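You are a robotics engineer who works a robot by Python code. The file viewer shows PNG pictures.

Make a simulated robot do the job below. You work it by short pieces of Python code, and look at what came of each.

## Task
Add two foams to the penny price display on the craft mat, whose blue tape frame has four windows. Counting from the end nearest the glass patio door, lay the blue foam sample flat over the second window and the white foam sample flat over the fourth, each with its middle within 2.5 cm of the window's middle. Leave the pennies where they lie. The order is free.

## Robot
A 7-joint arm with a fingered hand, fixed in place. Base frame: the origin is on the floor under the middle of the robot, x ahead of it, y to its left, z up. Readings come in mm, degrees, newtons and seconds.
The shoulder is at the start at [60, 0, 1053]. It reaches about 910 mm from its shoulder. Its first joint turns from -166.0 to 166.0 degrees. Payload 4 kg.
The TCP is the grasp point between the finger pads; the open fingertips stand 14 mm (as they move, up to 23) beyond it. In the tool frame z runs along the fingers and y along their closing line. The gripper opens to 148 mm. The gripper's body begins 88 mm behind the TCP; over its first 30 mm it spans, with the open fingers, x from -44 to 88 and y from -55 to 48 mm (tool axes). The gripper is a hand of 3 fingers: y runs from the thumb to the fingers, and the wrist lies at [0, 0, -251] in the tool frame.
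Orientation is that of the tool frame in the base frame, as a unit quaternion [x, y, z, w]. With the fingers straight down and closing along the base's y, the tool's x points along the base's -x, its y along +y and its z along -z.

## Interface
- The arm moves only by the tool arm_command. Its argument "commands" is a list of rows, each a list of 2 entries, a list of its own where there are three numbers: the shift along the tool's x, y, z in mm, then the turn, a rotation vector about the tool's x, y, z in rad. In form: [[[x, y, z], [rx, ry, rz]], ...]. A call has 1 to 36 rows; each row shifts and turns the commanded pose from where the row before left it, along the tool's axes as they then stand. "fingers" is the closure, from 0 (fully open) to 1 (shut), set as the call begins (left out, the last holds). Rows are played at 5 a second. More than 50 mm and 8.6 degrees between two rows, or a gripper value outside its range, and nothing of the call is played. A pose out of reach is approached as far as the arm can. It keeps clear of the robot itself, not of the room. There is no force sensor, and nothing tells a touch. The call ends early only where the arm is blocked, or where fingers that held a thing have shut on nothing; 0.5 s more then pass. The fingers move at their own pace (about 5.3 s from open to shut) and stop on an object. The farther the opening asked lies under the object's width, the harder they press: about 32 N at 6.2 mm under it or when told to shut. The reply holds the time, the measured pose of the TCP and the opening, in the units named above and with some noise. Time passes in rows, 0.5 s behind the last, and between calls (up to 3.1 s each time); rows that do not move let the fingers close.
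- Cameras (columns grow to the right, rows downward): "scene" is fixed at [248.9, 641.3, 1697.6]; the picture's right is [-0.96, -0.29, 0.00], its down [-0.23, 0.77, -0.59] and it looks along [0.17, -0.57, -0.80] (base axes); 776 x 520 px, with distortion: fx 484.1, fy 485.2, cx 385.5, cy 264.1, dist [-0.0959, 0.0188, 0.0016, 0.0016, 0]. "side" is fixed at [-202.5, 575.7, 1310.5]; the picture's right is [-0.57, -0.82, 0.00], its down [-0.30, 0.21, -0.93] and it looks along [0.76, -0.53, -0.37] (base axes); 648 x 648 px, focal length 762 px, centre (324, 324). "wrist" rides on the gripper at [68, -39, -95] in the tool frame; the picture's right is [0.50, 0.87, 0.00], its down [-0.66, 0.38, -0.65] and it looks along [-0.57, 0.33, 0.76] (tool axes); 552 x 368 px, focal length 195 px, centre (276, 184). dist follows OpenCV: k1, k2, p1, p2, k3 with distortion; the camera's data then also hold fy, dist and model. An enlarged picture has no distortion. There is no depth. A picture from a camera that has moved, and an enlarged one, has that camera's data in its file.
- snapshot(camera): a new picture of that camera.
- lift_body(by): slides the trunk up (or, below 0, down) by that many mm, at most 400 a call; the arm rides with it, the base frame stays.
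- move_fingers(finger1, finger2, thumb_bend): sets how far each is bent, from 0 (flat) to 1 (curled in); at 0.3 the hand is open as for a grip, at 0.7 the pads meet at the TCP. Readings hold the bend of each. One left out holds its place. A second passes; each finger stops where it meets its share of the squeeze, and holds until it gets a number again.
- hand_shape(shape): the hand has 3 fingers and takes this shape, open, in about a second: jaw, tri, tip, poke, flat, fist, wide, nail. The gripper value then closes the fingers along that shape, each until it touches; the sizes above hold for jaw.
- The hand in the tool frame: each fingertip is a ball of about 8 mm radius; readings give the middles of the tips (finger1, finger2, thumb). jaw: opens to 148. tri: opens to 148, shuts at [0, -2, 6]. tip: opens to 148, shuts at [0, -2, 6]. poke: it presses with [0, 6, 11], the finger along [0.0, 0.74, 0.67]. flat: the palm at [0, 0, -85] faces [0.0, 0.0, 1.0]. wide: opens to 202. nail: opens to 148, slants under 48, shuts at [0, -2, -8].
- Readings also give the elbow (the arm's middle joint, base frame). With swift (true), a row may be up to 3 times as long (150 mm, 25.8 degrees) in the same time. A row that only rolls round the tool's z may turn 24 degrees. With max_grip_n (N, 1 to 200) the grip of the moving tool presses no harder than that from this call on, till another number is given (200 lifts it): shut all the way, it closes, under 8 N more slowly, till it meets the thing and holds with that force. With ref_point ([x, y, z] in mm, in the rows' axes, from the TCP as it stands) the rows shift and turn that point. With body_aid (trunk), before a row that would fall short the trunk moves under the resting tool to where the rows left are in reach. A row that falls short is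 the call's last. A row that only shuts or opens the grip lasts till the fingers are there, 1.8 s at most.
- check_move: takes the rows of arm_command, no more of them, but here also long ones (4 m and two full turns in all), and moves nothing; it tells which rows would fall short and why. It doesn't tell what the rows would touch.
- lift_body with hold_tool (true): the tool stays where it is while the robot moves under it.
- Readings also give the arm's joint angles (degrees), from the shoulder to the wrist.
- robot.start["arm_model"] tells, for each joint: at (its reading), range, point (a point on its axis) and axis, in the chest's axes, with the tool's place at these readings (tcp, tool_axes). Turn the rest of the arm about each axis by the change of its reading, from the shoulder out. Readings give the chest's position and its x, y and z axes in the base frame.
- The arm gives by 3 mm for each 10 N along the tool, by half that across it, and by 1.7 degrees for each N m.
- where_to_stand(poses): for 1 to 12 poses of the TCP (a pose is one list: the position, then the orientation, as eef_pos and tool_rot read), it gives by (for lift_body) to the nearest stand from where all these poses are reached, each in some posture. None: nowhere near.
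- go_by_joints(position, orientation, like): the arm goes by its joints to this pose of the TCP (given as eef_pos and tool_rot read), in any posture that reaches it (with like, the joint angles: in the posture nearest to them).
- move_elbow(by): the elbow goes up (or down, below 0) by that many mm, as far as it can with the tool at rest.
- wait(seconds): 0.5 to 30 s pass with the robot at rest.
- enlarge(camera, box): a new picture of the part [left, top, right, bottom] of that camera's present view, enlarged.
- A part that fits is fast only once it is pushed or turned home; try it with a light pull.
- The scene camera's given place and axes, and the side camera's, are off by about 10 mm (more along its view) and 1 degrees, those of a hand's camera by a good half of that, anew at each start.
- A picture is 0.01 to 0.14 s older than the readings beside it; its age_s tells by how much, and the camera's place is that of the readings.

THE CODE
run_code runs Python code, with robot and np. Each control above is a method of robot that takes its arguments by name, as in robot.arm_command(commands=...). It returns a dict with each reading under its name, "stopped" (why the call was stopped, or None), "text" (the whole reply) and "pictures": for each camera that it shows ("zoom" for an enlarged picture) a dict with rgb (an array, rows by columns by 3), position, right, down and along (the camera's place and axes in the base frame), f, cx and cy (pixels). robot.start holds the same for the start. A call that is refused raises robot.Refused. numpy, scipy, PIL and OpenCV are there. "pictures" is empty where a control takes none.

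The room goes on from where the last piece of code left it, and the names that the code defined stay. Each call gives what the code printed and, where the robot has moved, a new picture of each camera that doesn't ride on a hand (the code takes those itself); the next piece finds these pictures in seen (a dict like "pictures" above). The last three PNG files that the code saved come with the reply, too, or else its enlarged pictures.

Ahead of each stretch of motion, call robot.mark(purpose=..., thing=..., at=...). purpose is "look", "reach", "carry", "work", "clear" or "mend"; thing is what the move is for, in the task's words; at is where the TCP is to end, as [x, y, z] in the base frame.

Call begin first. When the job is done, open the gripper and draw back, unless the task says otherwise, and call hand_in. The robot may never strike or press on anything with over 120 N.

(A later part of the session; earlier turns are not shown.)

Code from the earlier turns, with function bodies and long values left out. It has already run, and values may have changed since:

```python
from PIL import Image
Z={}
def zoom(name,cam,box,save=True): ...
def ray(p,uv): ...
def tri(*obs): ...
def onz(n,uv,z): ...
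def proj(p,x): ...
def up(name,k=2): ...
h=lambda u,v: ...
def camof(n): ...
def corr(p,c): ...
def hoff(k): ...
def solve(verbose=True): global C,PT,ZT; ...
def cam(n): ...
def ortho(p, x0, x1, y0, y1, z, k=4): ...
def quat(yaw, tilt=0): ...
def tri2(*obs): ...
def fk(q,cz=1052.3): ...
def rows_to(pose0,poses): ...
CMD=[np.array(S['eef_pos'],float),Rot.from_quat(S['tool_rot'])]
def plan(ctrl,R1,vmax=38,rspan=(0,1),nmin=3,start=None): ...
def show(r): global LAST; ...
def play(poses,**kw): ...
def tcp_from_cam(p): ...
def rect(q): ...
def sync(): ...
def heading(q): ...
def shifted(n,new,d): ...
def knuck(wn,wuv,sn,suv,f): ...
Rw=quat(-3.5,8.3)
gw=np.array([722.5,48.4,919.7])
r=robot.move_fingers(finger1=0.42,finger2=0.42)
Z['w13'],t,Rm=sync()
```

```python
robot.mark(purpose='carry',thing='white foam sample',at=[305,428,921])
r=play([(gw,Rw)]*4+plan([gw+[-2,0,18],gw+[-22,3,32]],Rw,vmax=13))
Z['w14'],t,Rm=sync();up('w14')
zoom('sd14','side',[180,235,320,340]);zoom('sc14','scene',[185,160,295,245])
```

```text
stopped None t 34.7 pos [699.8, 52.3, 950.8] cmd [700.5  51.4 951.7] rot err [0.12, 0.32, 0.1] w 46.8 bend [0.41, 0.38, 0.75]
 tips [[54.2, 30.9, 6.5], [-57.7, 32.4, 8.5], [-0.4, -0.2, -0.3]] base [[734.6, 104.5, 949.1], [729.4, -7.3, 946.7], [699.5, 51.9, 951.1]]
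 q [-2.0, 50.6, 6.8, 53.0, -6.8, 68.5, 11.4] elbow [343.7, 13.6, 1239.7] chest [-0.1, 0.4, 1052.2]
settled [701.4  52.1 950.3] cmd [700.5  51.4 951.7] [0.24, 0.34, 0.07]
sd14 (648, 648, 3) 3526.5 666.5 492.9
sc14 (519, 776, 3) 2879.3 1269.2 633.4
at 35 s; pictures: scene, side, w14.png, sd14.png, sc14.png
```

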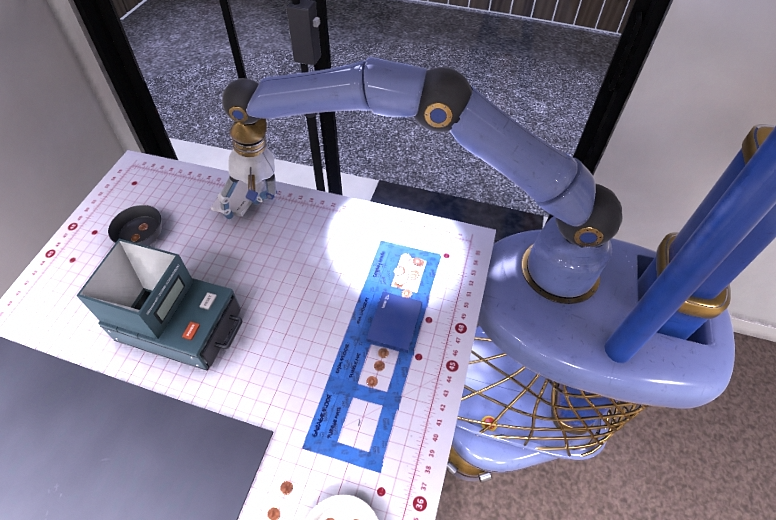

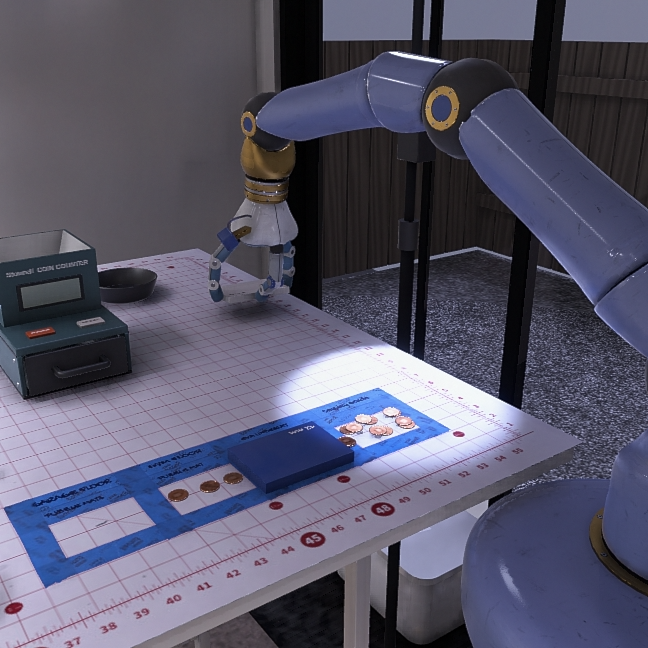

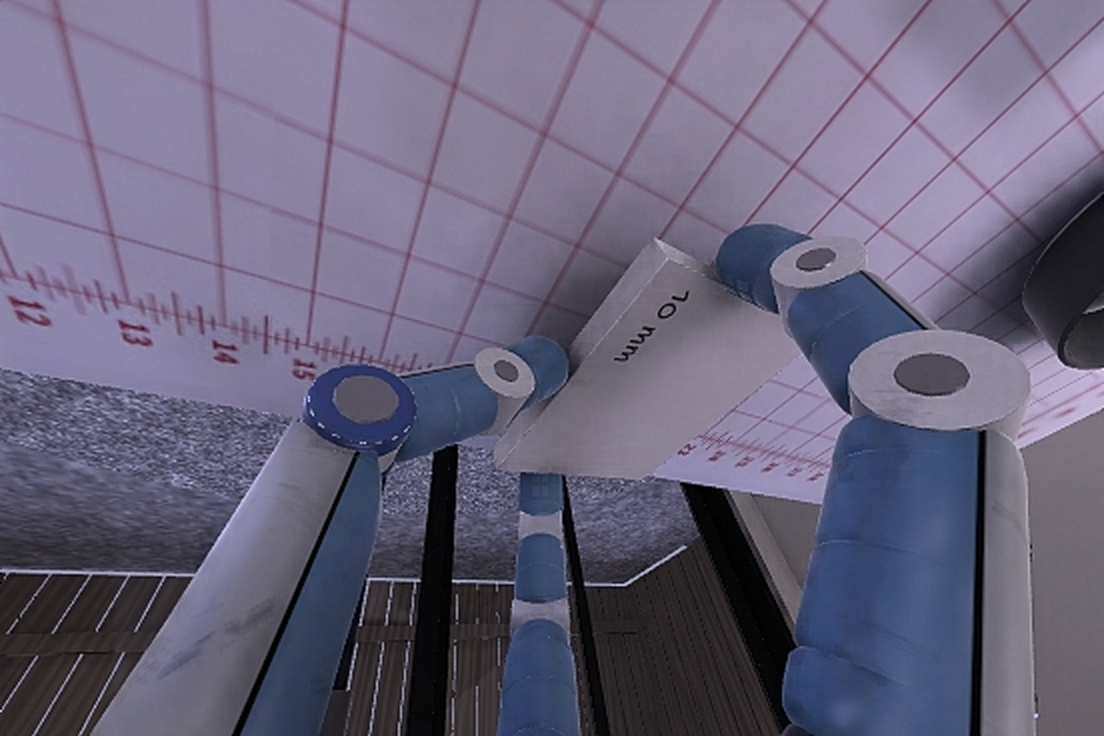

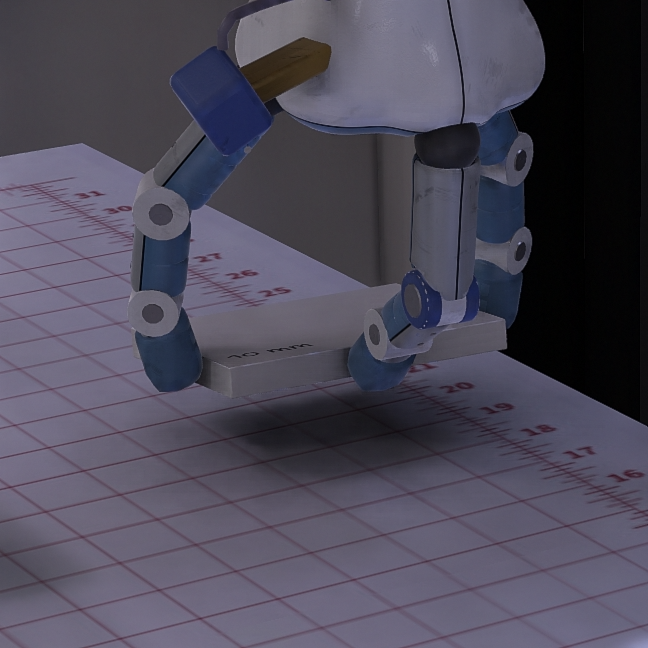

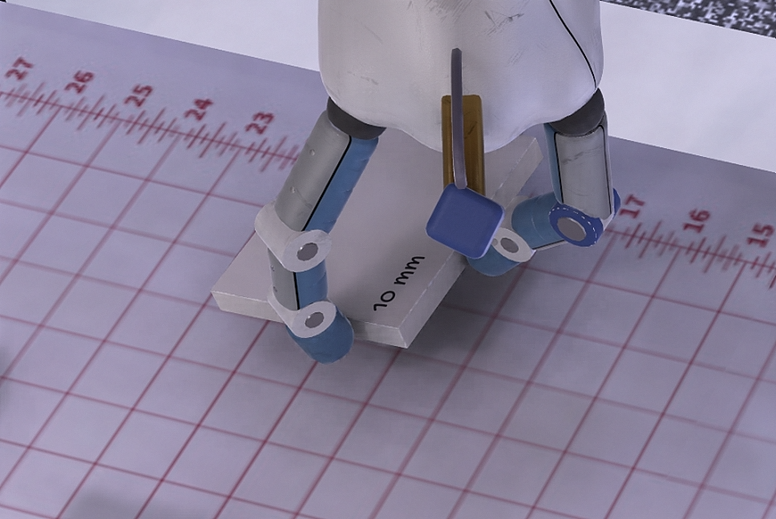

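```python
c4=tri2(('sd14',(231,368)),('sc14',(400,329)),('w14',h(666,257)));c3=tri2(('sd14',(506,321)),('sc14',(534,137)),('w14',h(500,470)))
c1=tri2(('sd14',(134,330)),('sc14',(211,292)));print(c4,c3,c1)
c4,c3,c1=c4[0],c3[0],c1[0]
print(c4-c3,np.linalg.norm(c4-c3),c1-c4,np.linalg.norm(c1-c4))
print('w2 predicted',2*proj(cam('w14'),c3+c1-c4))
zoom('sc_d','scene',[255,385,425,520])
Image.fromarray(ortho(cam('sc_d'),270,480,370,600,ZT,4)).save('o1.png')
```

```text
(array([712.3,  96.1, 952.1]), [1.1, 1.2, 2.1]) (array([707.5,  -0.6, 952.1]), [0.8, 1.4, 1.4]) (array([789.5,  92.5, 942.7]), [0.8, 0.8])
[ 4.8 96.7  0. ] 96.7714212162618 [77.2 -3.6 -9.4] 77.90621408996749
w2 predicted [650.  477.4]
sc_d (519, 776, 3) 1766.7 561.0 -442.5
at 35 s; pictures: sc_d.png, o1.png
```

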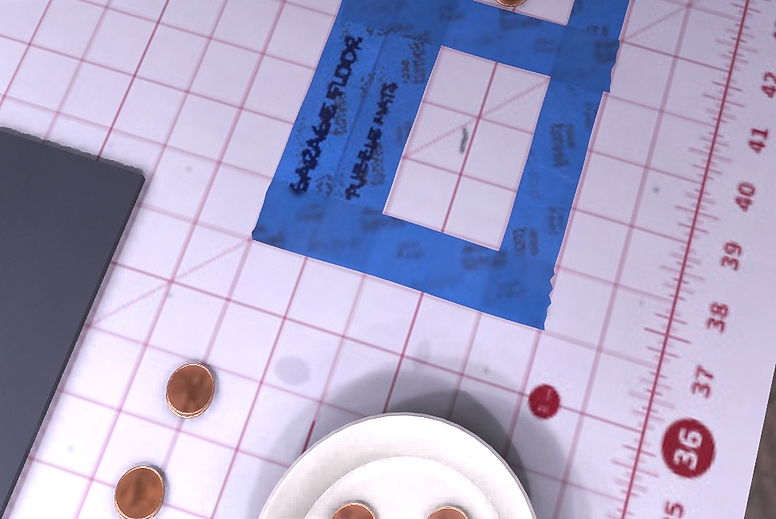

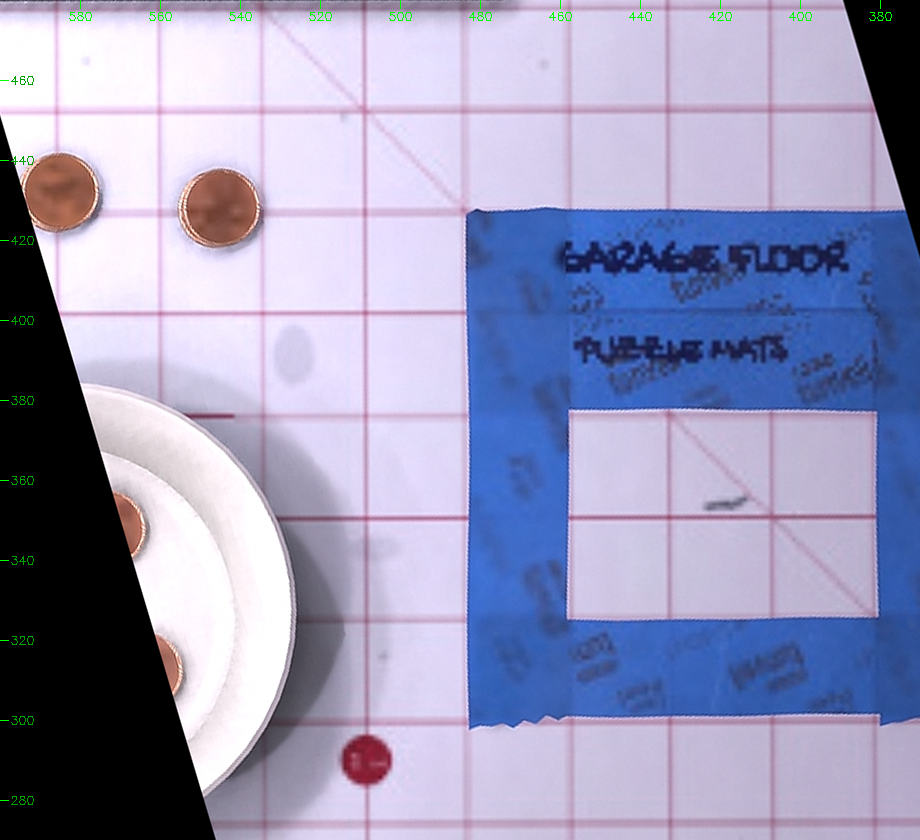

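```python
cw=(c3+c1)/2;cl=Rw.inv().apply(cw-CMD[0]);print(cl)
R4=quat(-0.6,14.5);p4=np.array([351.5,428.5,ZT+10])-R4.apply(cl);print(p4)
pl=plan([[480,110,985],[395,400,980],p4+[0,0,20]],R4,vmax=40,rspan=(0,.7))
ck=robot.check_move(commands=rows_to(tuple(CMD),pl+[(p4,R4)]));print(len(pl),ck['text'])
if 'every row' in ck['text']:
    robot.mark(purpose='carry',thing='white foam sample',at=p4.tolist())
    r=play(pl)
    Z['w15'],t,Rm=sync();up('w15')
    zoom('sd15','side',[0,430,220,600]);zoom('sc15','scene',[300,370,430,480])
```

```text
[-2.5 47.1 11.2]
[303.1 431.5 919.7]
22 every row is in reach
fingertips at the last pose, as now bent (base frame): [[335.0, 486.0, 921.0], [335.0, 374.0, 920.0], [303.0, 433.0, 919.0]]
stopped None t 39.4 pos [301.8, 433.4, 939.3] cmd [303.1 431.5 939.7] rot err [0.2, 0.08, -0.02] w 45.5 bend [0.42, 0.4, 0.72]
 tips [[51.2, 30.3, 7.0], [-55.8, 29.1, 8.1], [0.1, -2.2, 0.8]] base [[333.4, 484.3, 940.1], [331.4, 377.3, 938.6], [299.9, 433.5, 938.0]]
 q [-55.9, 27.2, 14.9, 98.3, -25.5, 52.8, 84.6] elbow [156.5, 160.3, 1336.5] chest [-0.3, 0.5, 1052.2]
settled [303.5 433.9 939.2] cmd [303.1 431.5 939.7] [0.34, 0.14, 0.06]
sd15 (648, 648, 3) 2244.1 954.3 -238.6
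sc15 (519, 776, 3) 2210.5 484.7 -484.4
at 39 s; pictures: scene, side, w15.png, sd15.png, sc15.png
```

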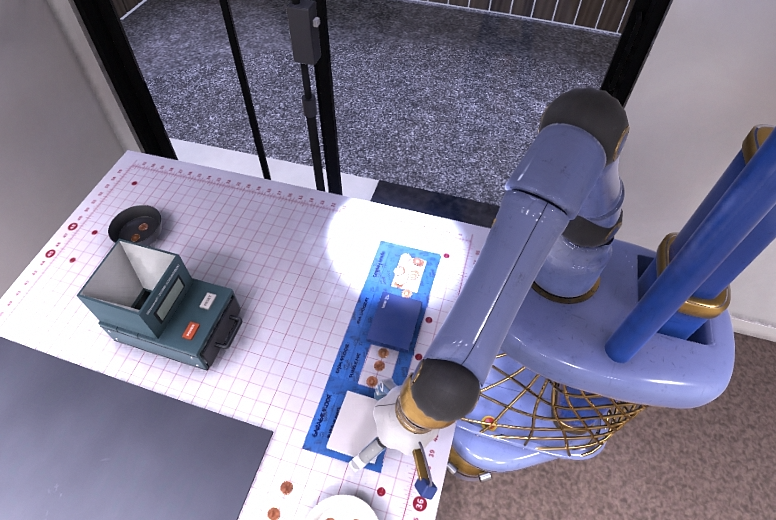

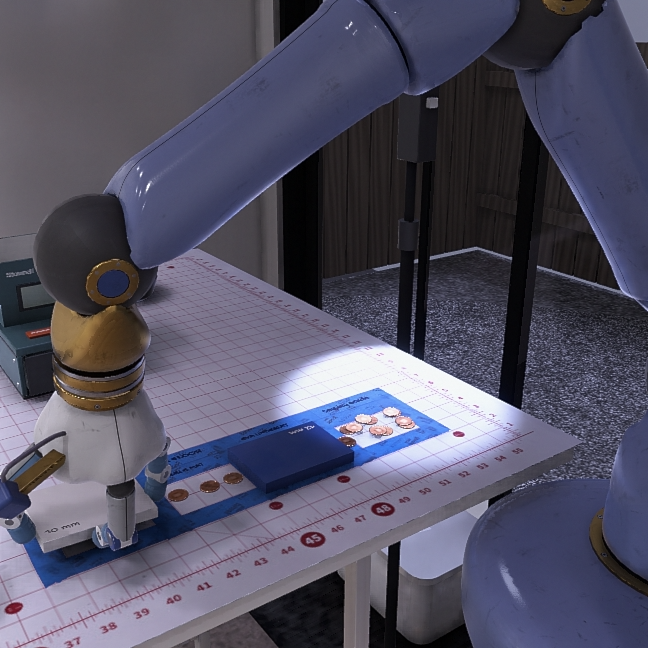

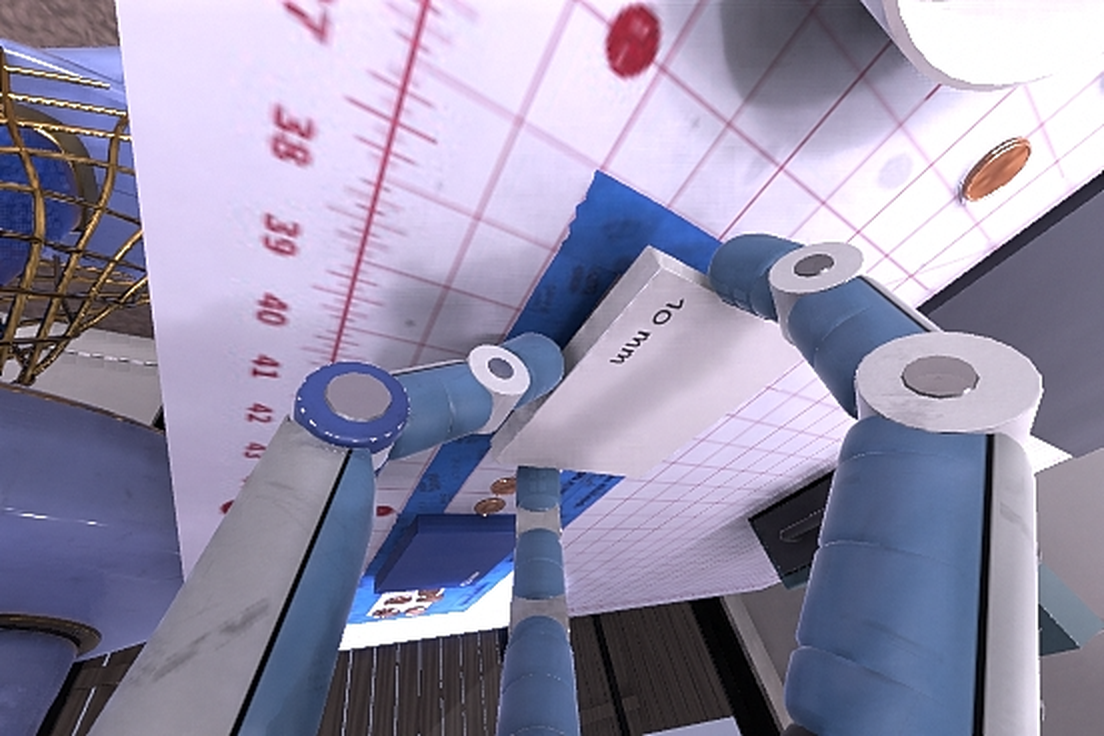

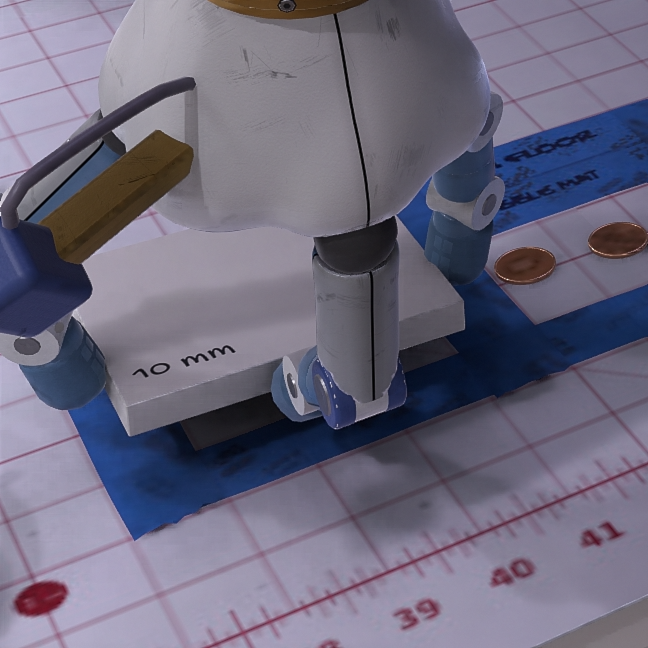

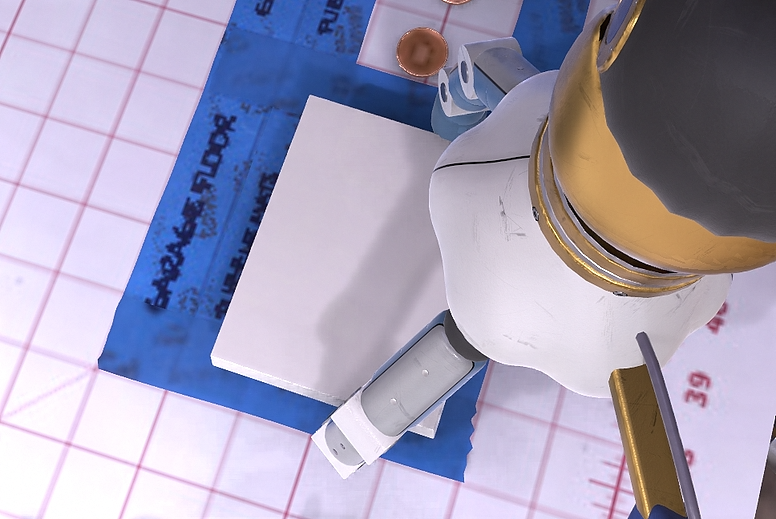

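```python
d=onz(cam('sc_d'),(546,329),ZT)-onz(cam('w15'),h(597,169),ZT);print(d,onz(cam('sc_d'),(546,329),ZT)-onz(cam('sd15'),(134,541),ZT));shifted('w15','w15s',d)
c4=tri2(('sd15',(127,404)),('w15s',h(662,267)));c3=tri2(('sd15',(464,301)),('w15s',h(498,462)));c2=tri2(('sc15',(309,95)),('w15s',h(645,479)))
print(c4,c3,c2,onz(cam('sc15'),(210,356),c2[0][2]),(c4[0]+c2[0])/2)
print('bottom c4',tri2(('sd15',(130,436)),('sc15',(434,438)),('w15s',h(649,246))))
```

```text
[-1.1  1.4  0. ] [-1.7 -0.3  0. ]
(array([304.5, 477.8, 948.2]), [0.1, 0.1]) (array([308.5, 384. , 940.5]), [0.2, 0.2]) (array([384. , 383.7, 942.5]), [0.2, 0.2]) [385.8 475.9 942.5] [344.3 430.7 945.3]
bottom c4 (array([309. , 477.2, 934.8]), [0.3, 0.4, 0.6])
at 39 s; pictures: none, as the robot has not moved
```

```python
p4=CMD[0]+[4.5,-5.5,-19.5]
robot.mark(purpose='carry',thing='white foam sample',at=p4.tolist())
r=play(plan([p4+[0,0,11],p4],R4,vmax=8))
robot.mark(purpose='clear',thing='white foam sample',at=(p4+[-10,0,60]).tolist())
r=robot.move_fingers(finger1=0.335,finger2=0.335);show(r)
Z['w16'],t,Rm=sync();up('w16')
zoom('sd16','side',[0,440,220,610]);zoom('sc16','scene',[300,370,430,480])
```

```text
stopped None t 40.7 pos [306.4, 427.4, 920.0] cmd [307.6 426.  920.2] rot err [0.36, 0.08, -0.02] w 44.7 bend [0.42, 0.4, 0.72]
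 tips [[51.2, 30.3, 7.0], [-55.8, 29.1, 8.1], [0.3, -0.9, 1.4]] base [[338.0, 478.3, 920.7], [336.0, 371.3, 919.2], [305.9, 427.7, 918.4]]
 q [-55.6, 28.2, 14.2, 100.5, -26.4, 49.6, 85.2] elbow [158.4, 160.0, 1332.8] chest [-0.2, 0.5, 1052.2]
stopped None t 42.0 pos [306.5, 427.4, 920.0] cmd [307.6 426.  920.2] rot err [0.36, 0.08, -0.02] w 51.1 bend [0.39, 0.37, 0.75]
 tips [[57.3, 34.0, 5.7], [-61.3, 33.0, 8.4], [-0.2, 1.8, 1.8]] base [[341.4, 484.4, 922.8], [339.9, 365.8, 919.8], [308.7, 427.2, 918.7]]
 q [-55.6, 28.2, 14.2, 100.5, -26.4, 49.6, 85.2] elbow [158.4, 160.0, 1332.8] chest [-0.2, 0.5, 1052.2]
settled [308.  428.  920.8] cmd [307.6 426.  920.2] [0.39, 0.2, -0.05]
sd16 (648, 648, 3) 2244.1 954.3 -268.0
sc16 (519, 776, 3) 2210.5 484.7 -484.4
at 42 s; pictures: scene, side, w16.png, sd16.png, sc16.png
```

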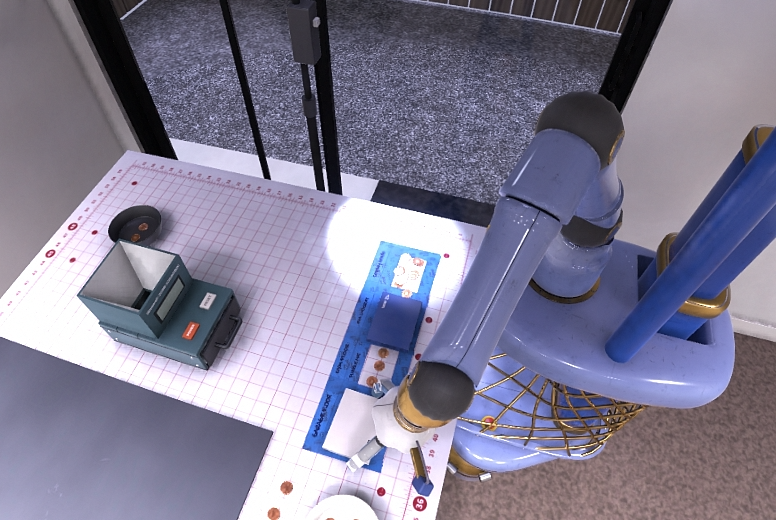

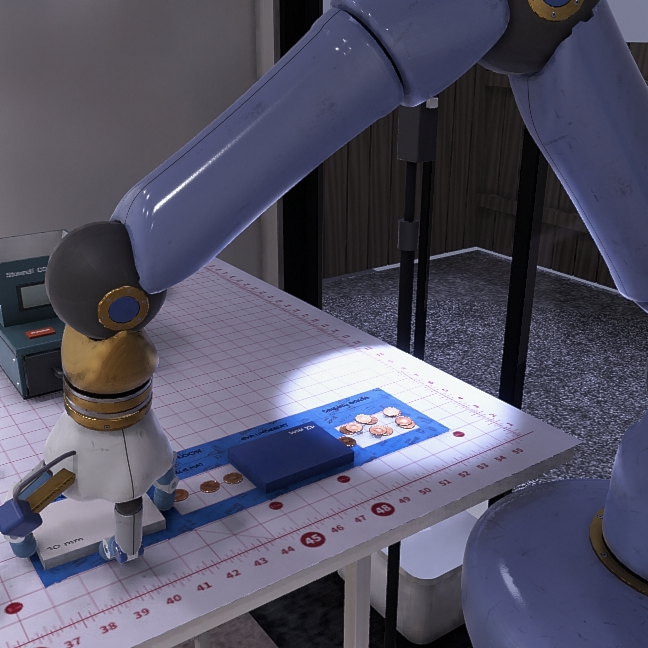

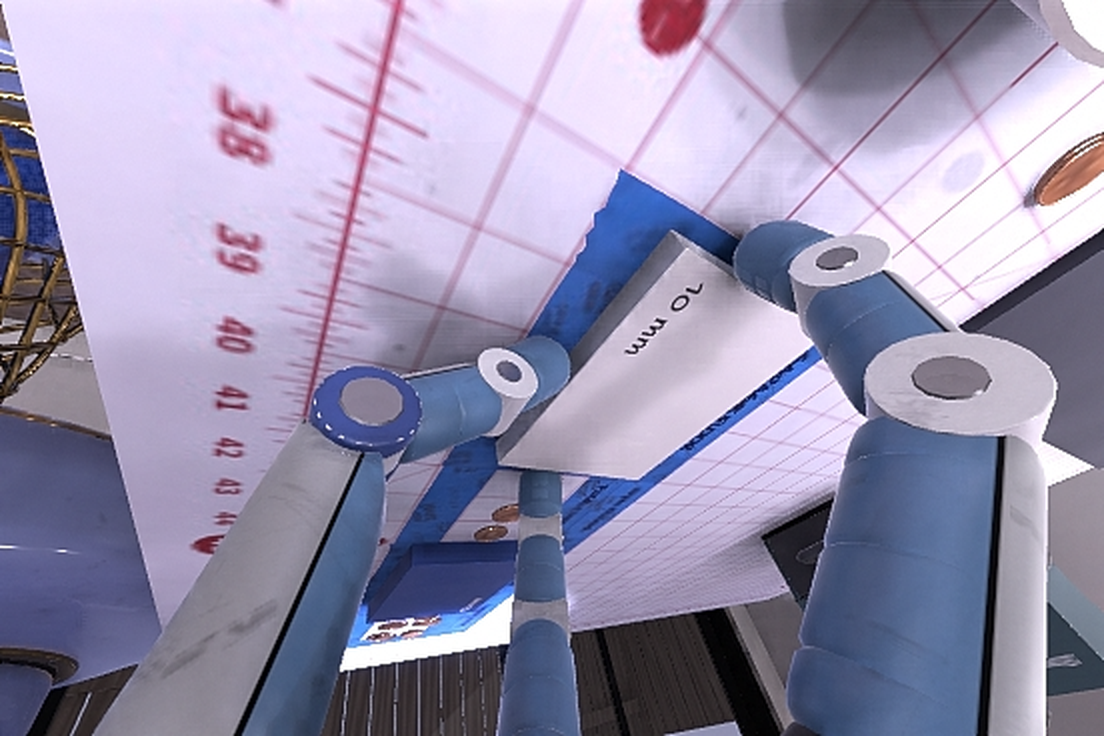

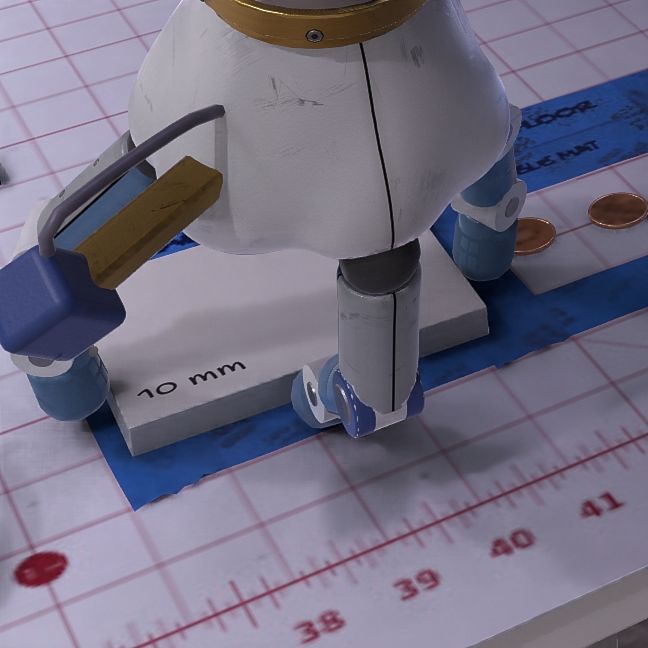

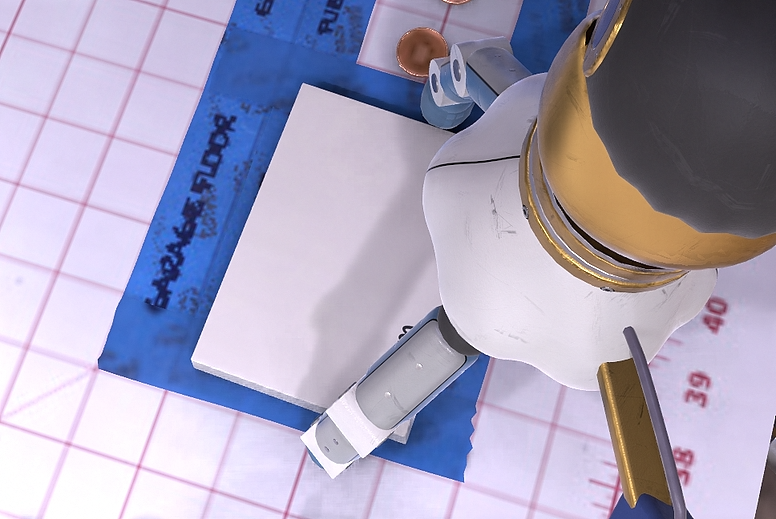

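```python
end=np.array([250,440,1120.])
robot.mark(purpose='clear',thing='white foam sample',at=end.tolist())
r=play([(p4+[-1,0,0.3],R4),(p4+[-2.5,0,1],R4)]+plan([p4+[-6,0,25],p4+[-12,0,55]],R4,vmax=18,start=(p4+[-2.5,0,1],R4)))
pl=plan([end],quat(0,5),vmax=22)
ck=robot.check_move(commands=rows_to(tuple(CMD),pl));print(len(pl),ck['text'])
ft=np.array(r['fingertips'])
if 'every row' in ck['text'] and ft[0,0]-ft[1,0]>122:
    r=play(pl,fingers=0)
zoom('sd17','side',[0,370,460,620]);zoom('sc17','scene',[290,225,470,485])
```

```text
stopped None t 43.9 pos [294.9, 428.4, 974.4] cmd [295.6 426.  975.2] rot err [0.36, 0.24, 0.0] w 56.2 bend [0.36, 0.33, 0.75]
 tips [[62.9, 36.2, 6.0], [-66.7, 37.8, 6.7], [-0.3, -0.3, 1.7]] base [[332.1, 490.9, 977.7], [332.6, 361.3, 976.9], [295.0, 428.1, 972.7]]
 q [-55.6, 23.3, 15.7, 97.5, -23.4, 57.1, 82.7] elbow [147.1, 143.6, 1345.3] chest [-0.2, 0.5, 1052.2]
11 every row is in reach
fingertips at the last pose, as now bent (base frame): [[285.0, 503.0, 1117.0], [287.0, 375.0, 1117.0], [249.0, 441.0, 1119.0]]
stopped None t 46.5 pos [249.4, 442.5, 1120.5] cmd [ 250.  440. 1120.] rot err [-0.11, 0.41, -0.06] w 147.8 bend [0.3, 0.3, 0.3]
 tips [[71.6, 41.2, 6.2], [-70.5, 40.7, 6.1], [0.0, -81.8, 5.8]] base [[290.9, 514.2, 1118.5], [290.6, 372.1, 1117.6], [168.4, 442.5, 1107.4]]
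 q [-54.9, 20.1, 20.0, 75.2, -11.6, 84.2, 74.5] elbow [136.1, 129.3, 1355.5] chest [-0.2, 0.6, 1052.2]
sd17 (648, 648, 3) 1073.3 456.4 191.6
sc17 (519, 776, 3) 950.7 399.5 76.9
at 46 s; pictures: scene, side, sd17.png, sc17.png
```

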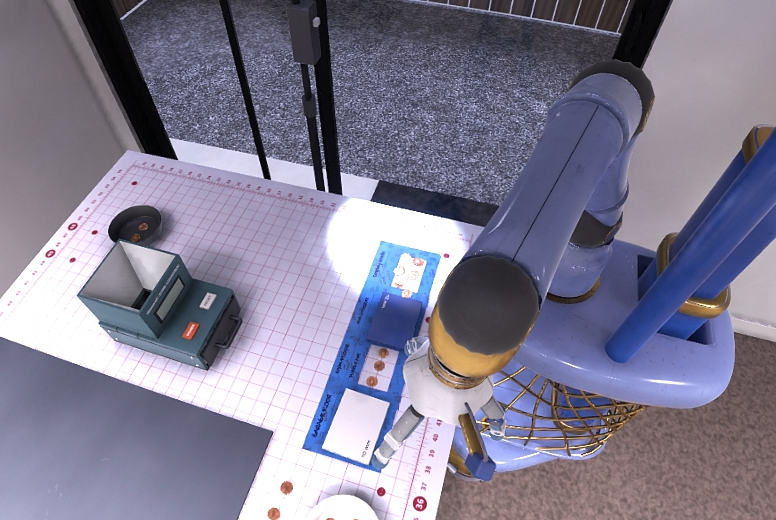

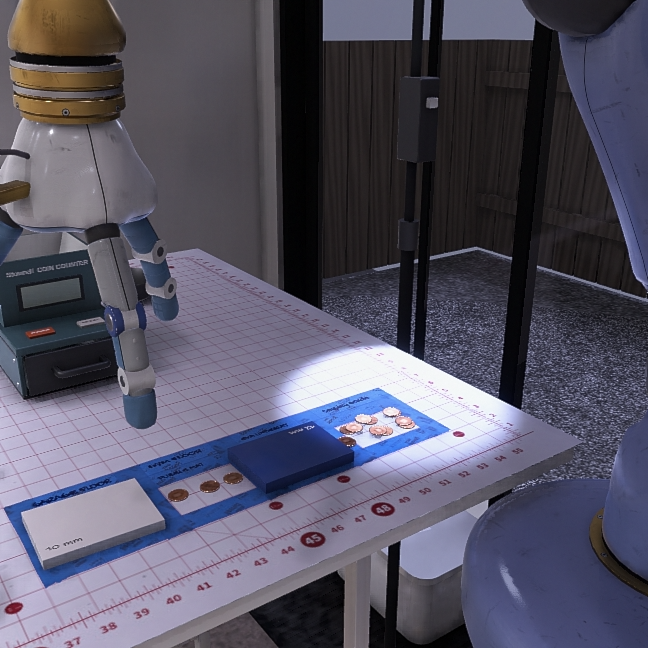

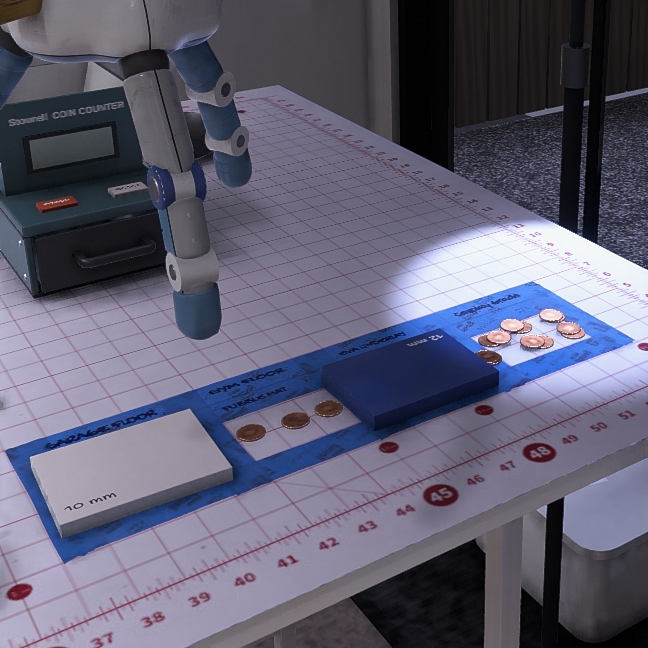

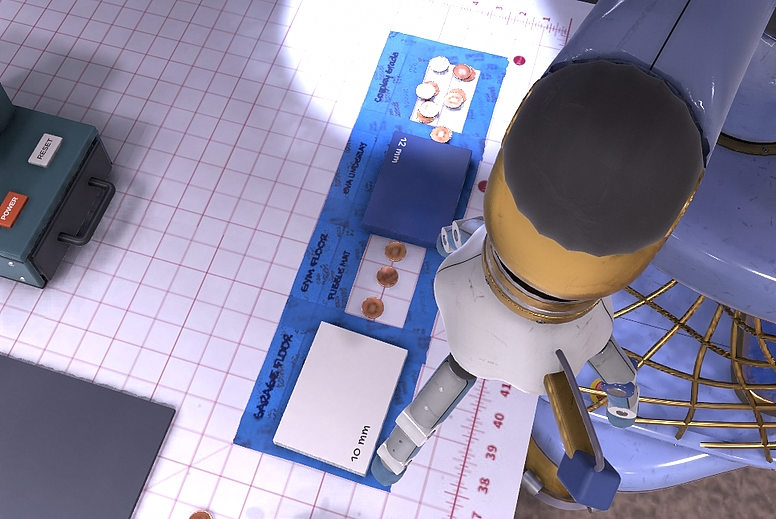

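```python
for nm,prs,wk in [('blue',[((394,131),(437,327)),((471,150),(499,369)),((440,240),(374,414)),((360,221),(321,365))],'W2'),('white',[((321,321),(190,408)),((407,348),(232,465)),((365,471),(61,523)),((273,442),(29,457))],'W4')]:
    q=np.array([tri2(('sc17',a_),('sd17',b_))[0] for a_,b_ in prs]);c=rect(q)
    wc=np.mean([PT[wk+k] for k in 'abcd'],0);print(nm,'top above mat',q[:,2]-ZT,'offset',c[:2]-wc[:2],np.linalg.norm(c[:2]-wc[:2]))
Image.fromarray(np.vstack([ortho(cam(n),295,435,50,490,ZT+1.5,2.5) for n in('sc_fr','sc17')])).save('o1.png')
```

```text
mid [351.  225.9 922.8] sides [75.1 98.2 72.8 98.3] dirs [-179.    87.6    1.2  -91.1]
blue top above mat [13.2 12.7 10.7 12. ] offset [-1.4  9.8] 9.849689744876459
mid [355.8 424.6 921.3] sides [ 75.5 101.1  75.  102.7] dirs [177.9  87.9  -0.9 -91.8]
white top above mat [10.  10.9 11.1 10.5] offset [4.4 5.6] 7.095662873235363
at 46 s; pictures: o1.png
```

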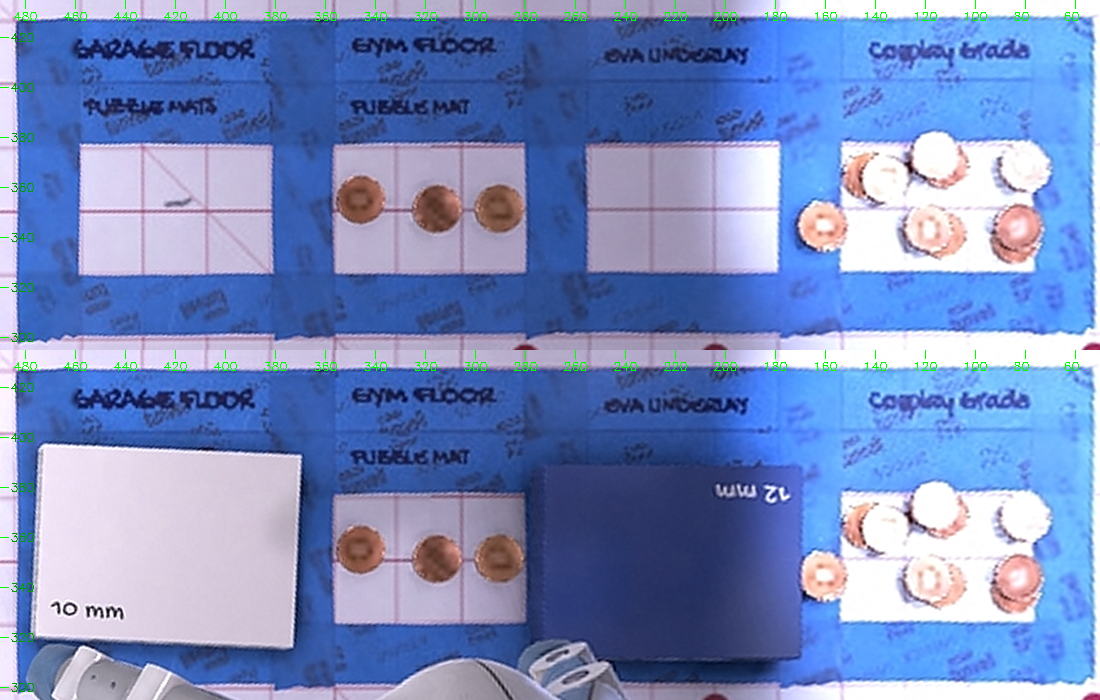

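Request:
hand_in()

```text
Handed in.
```

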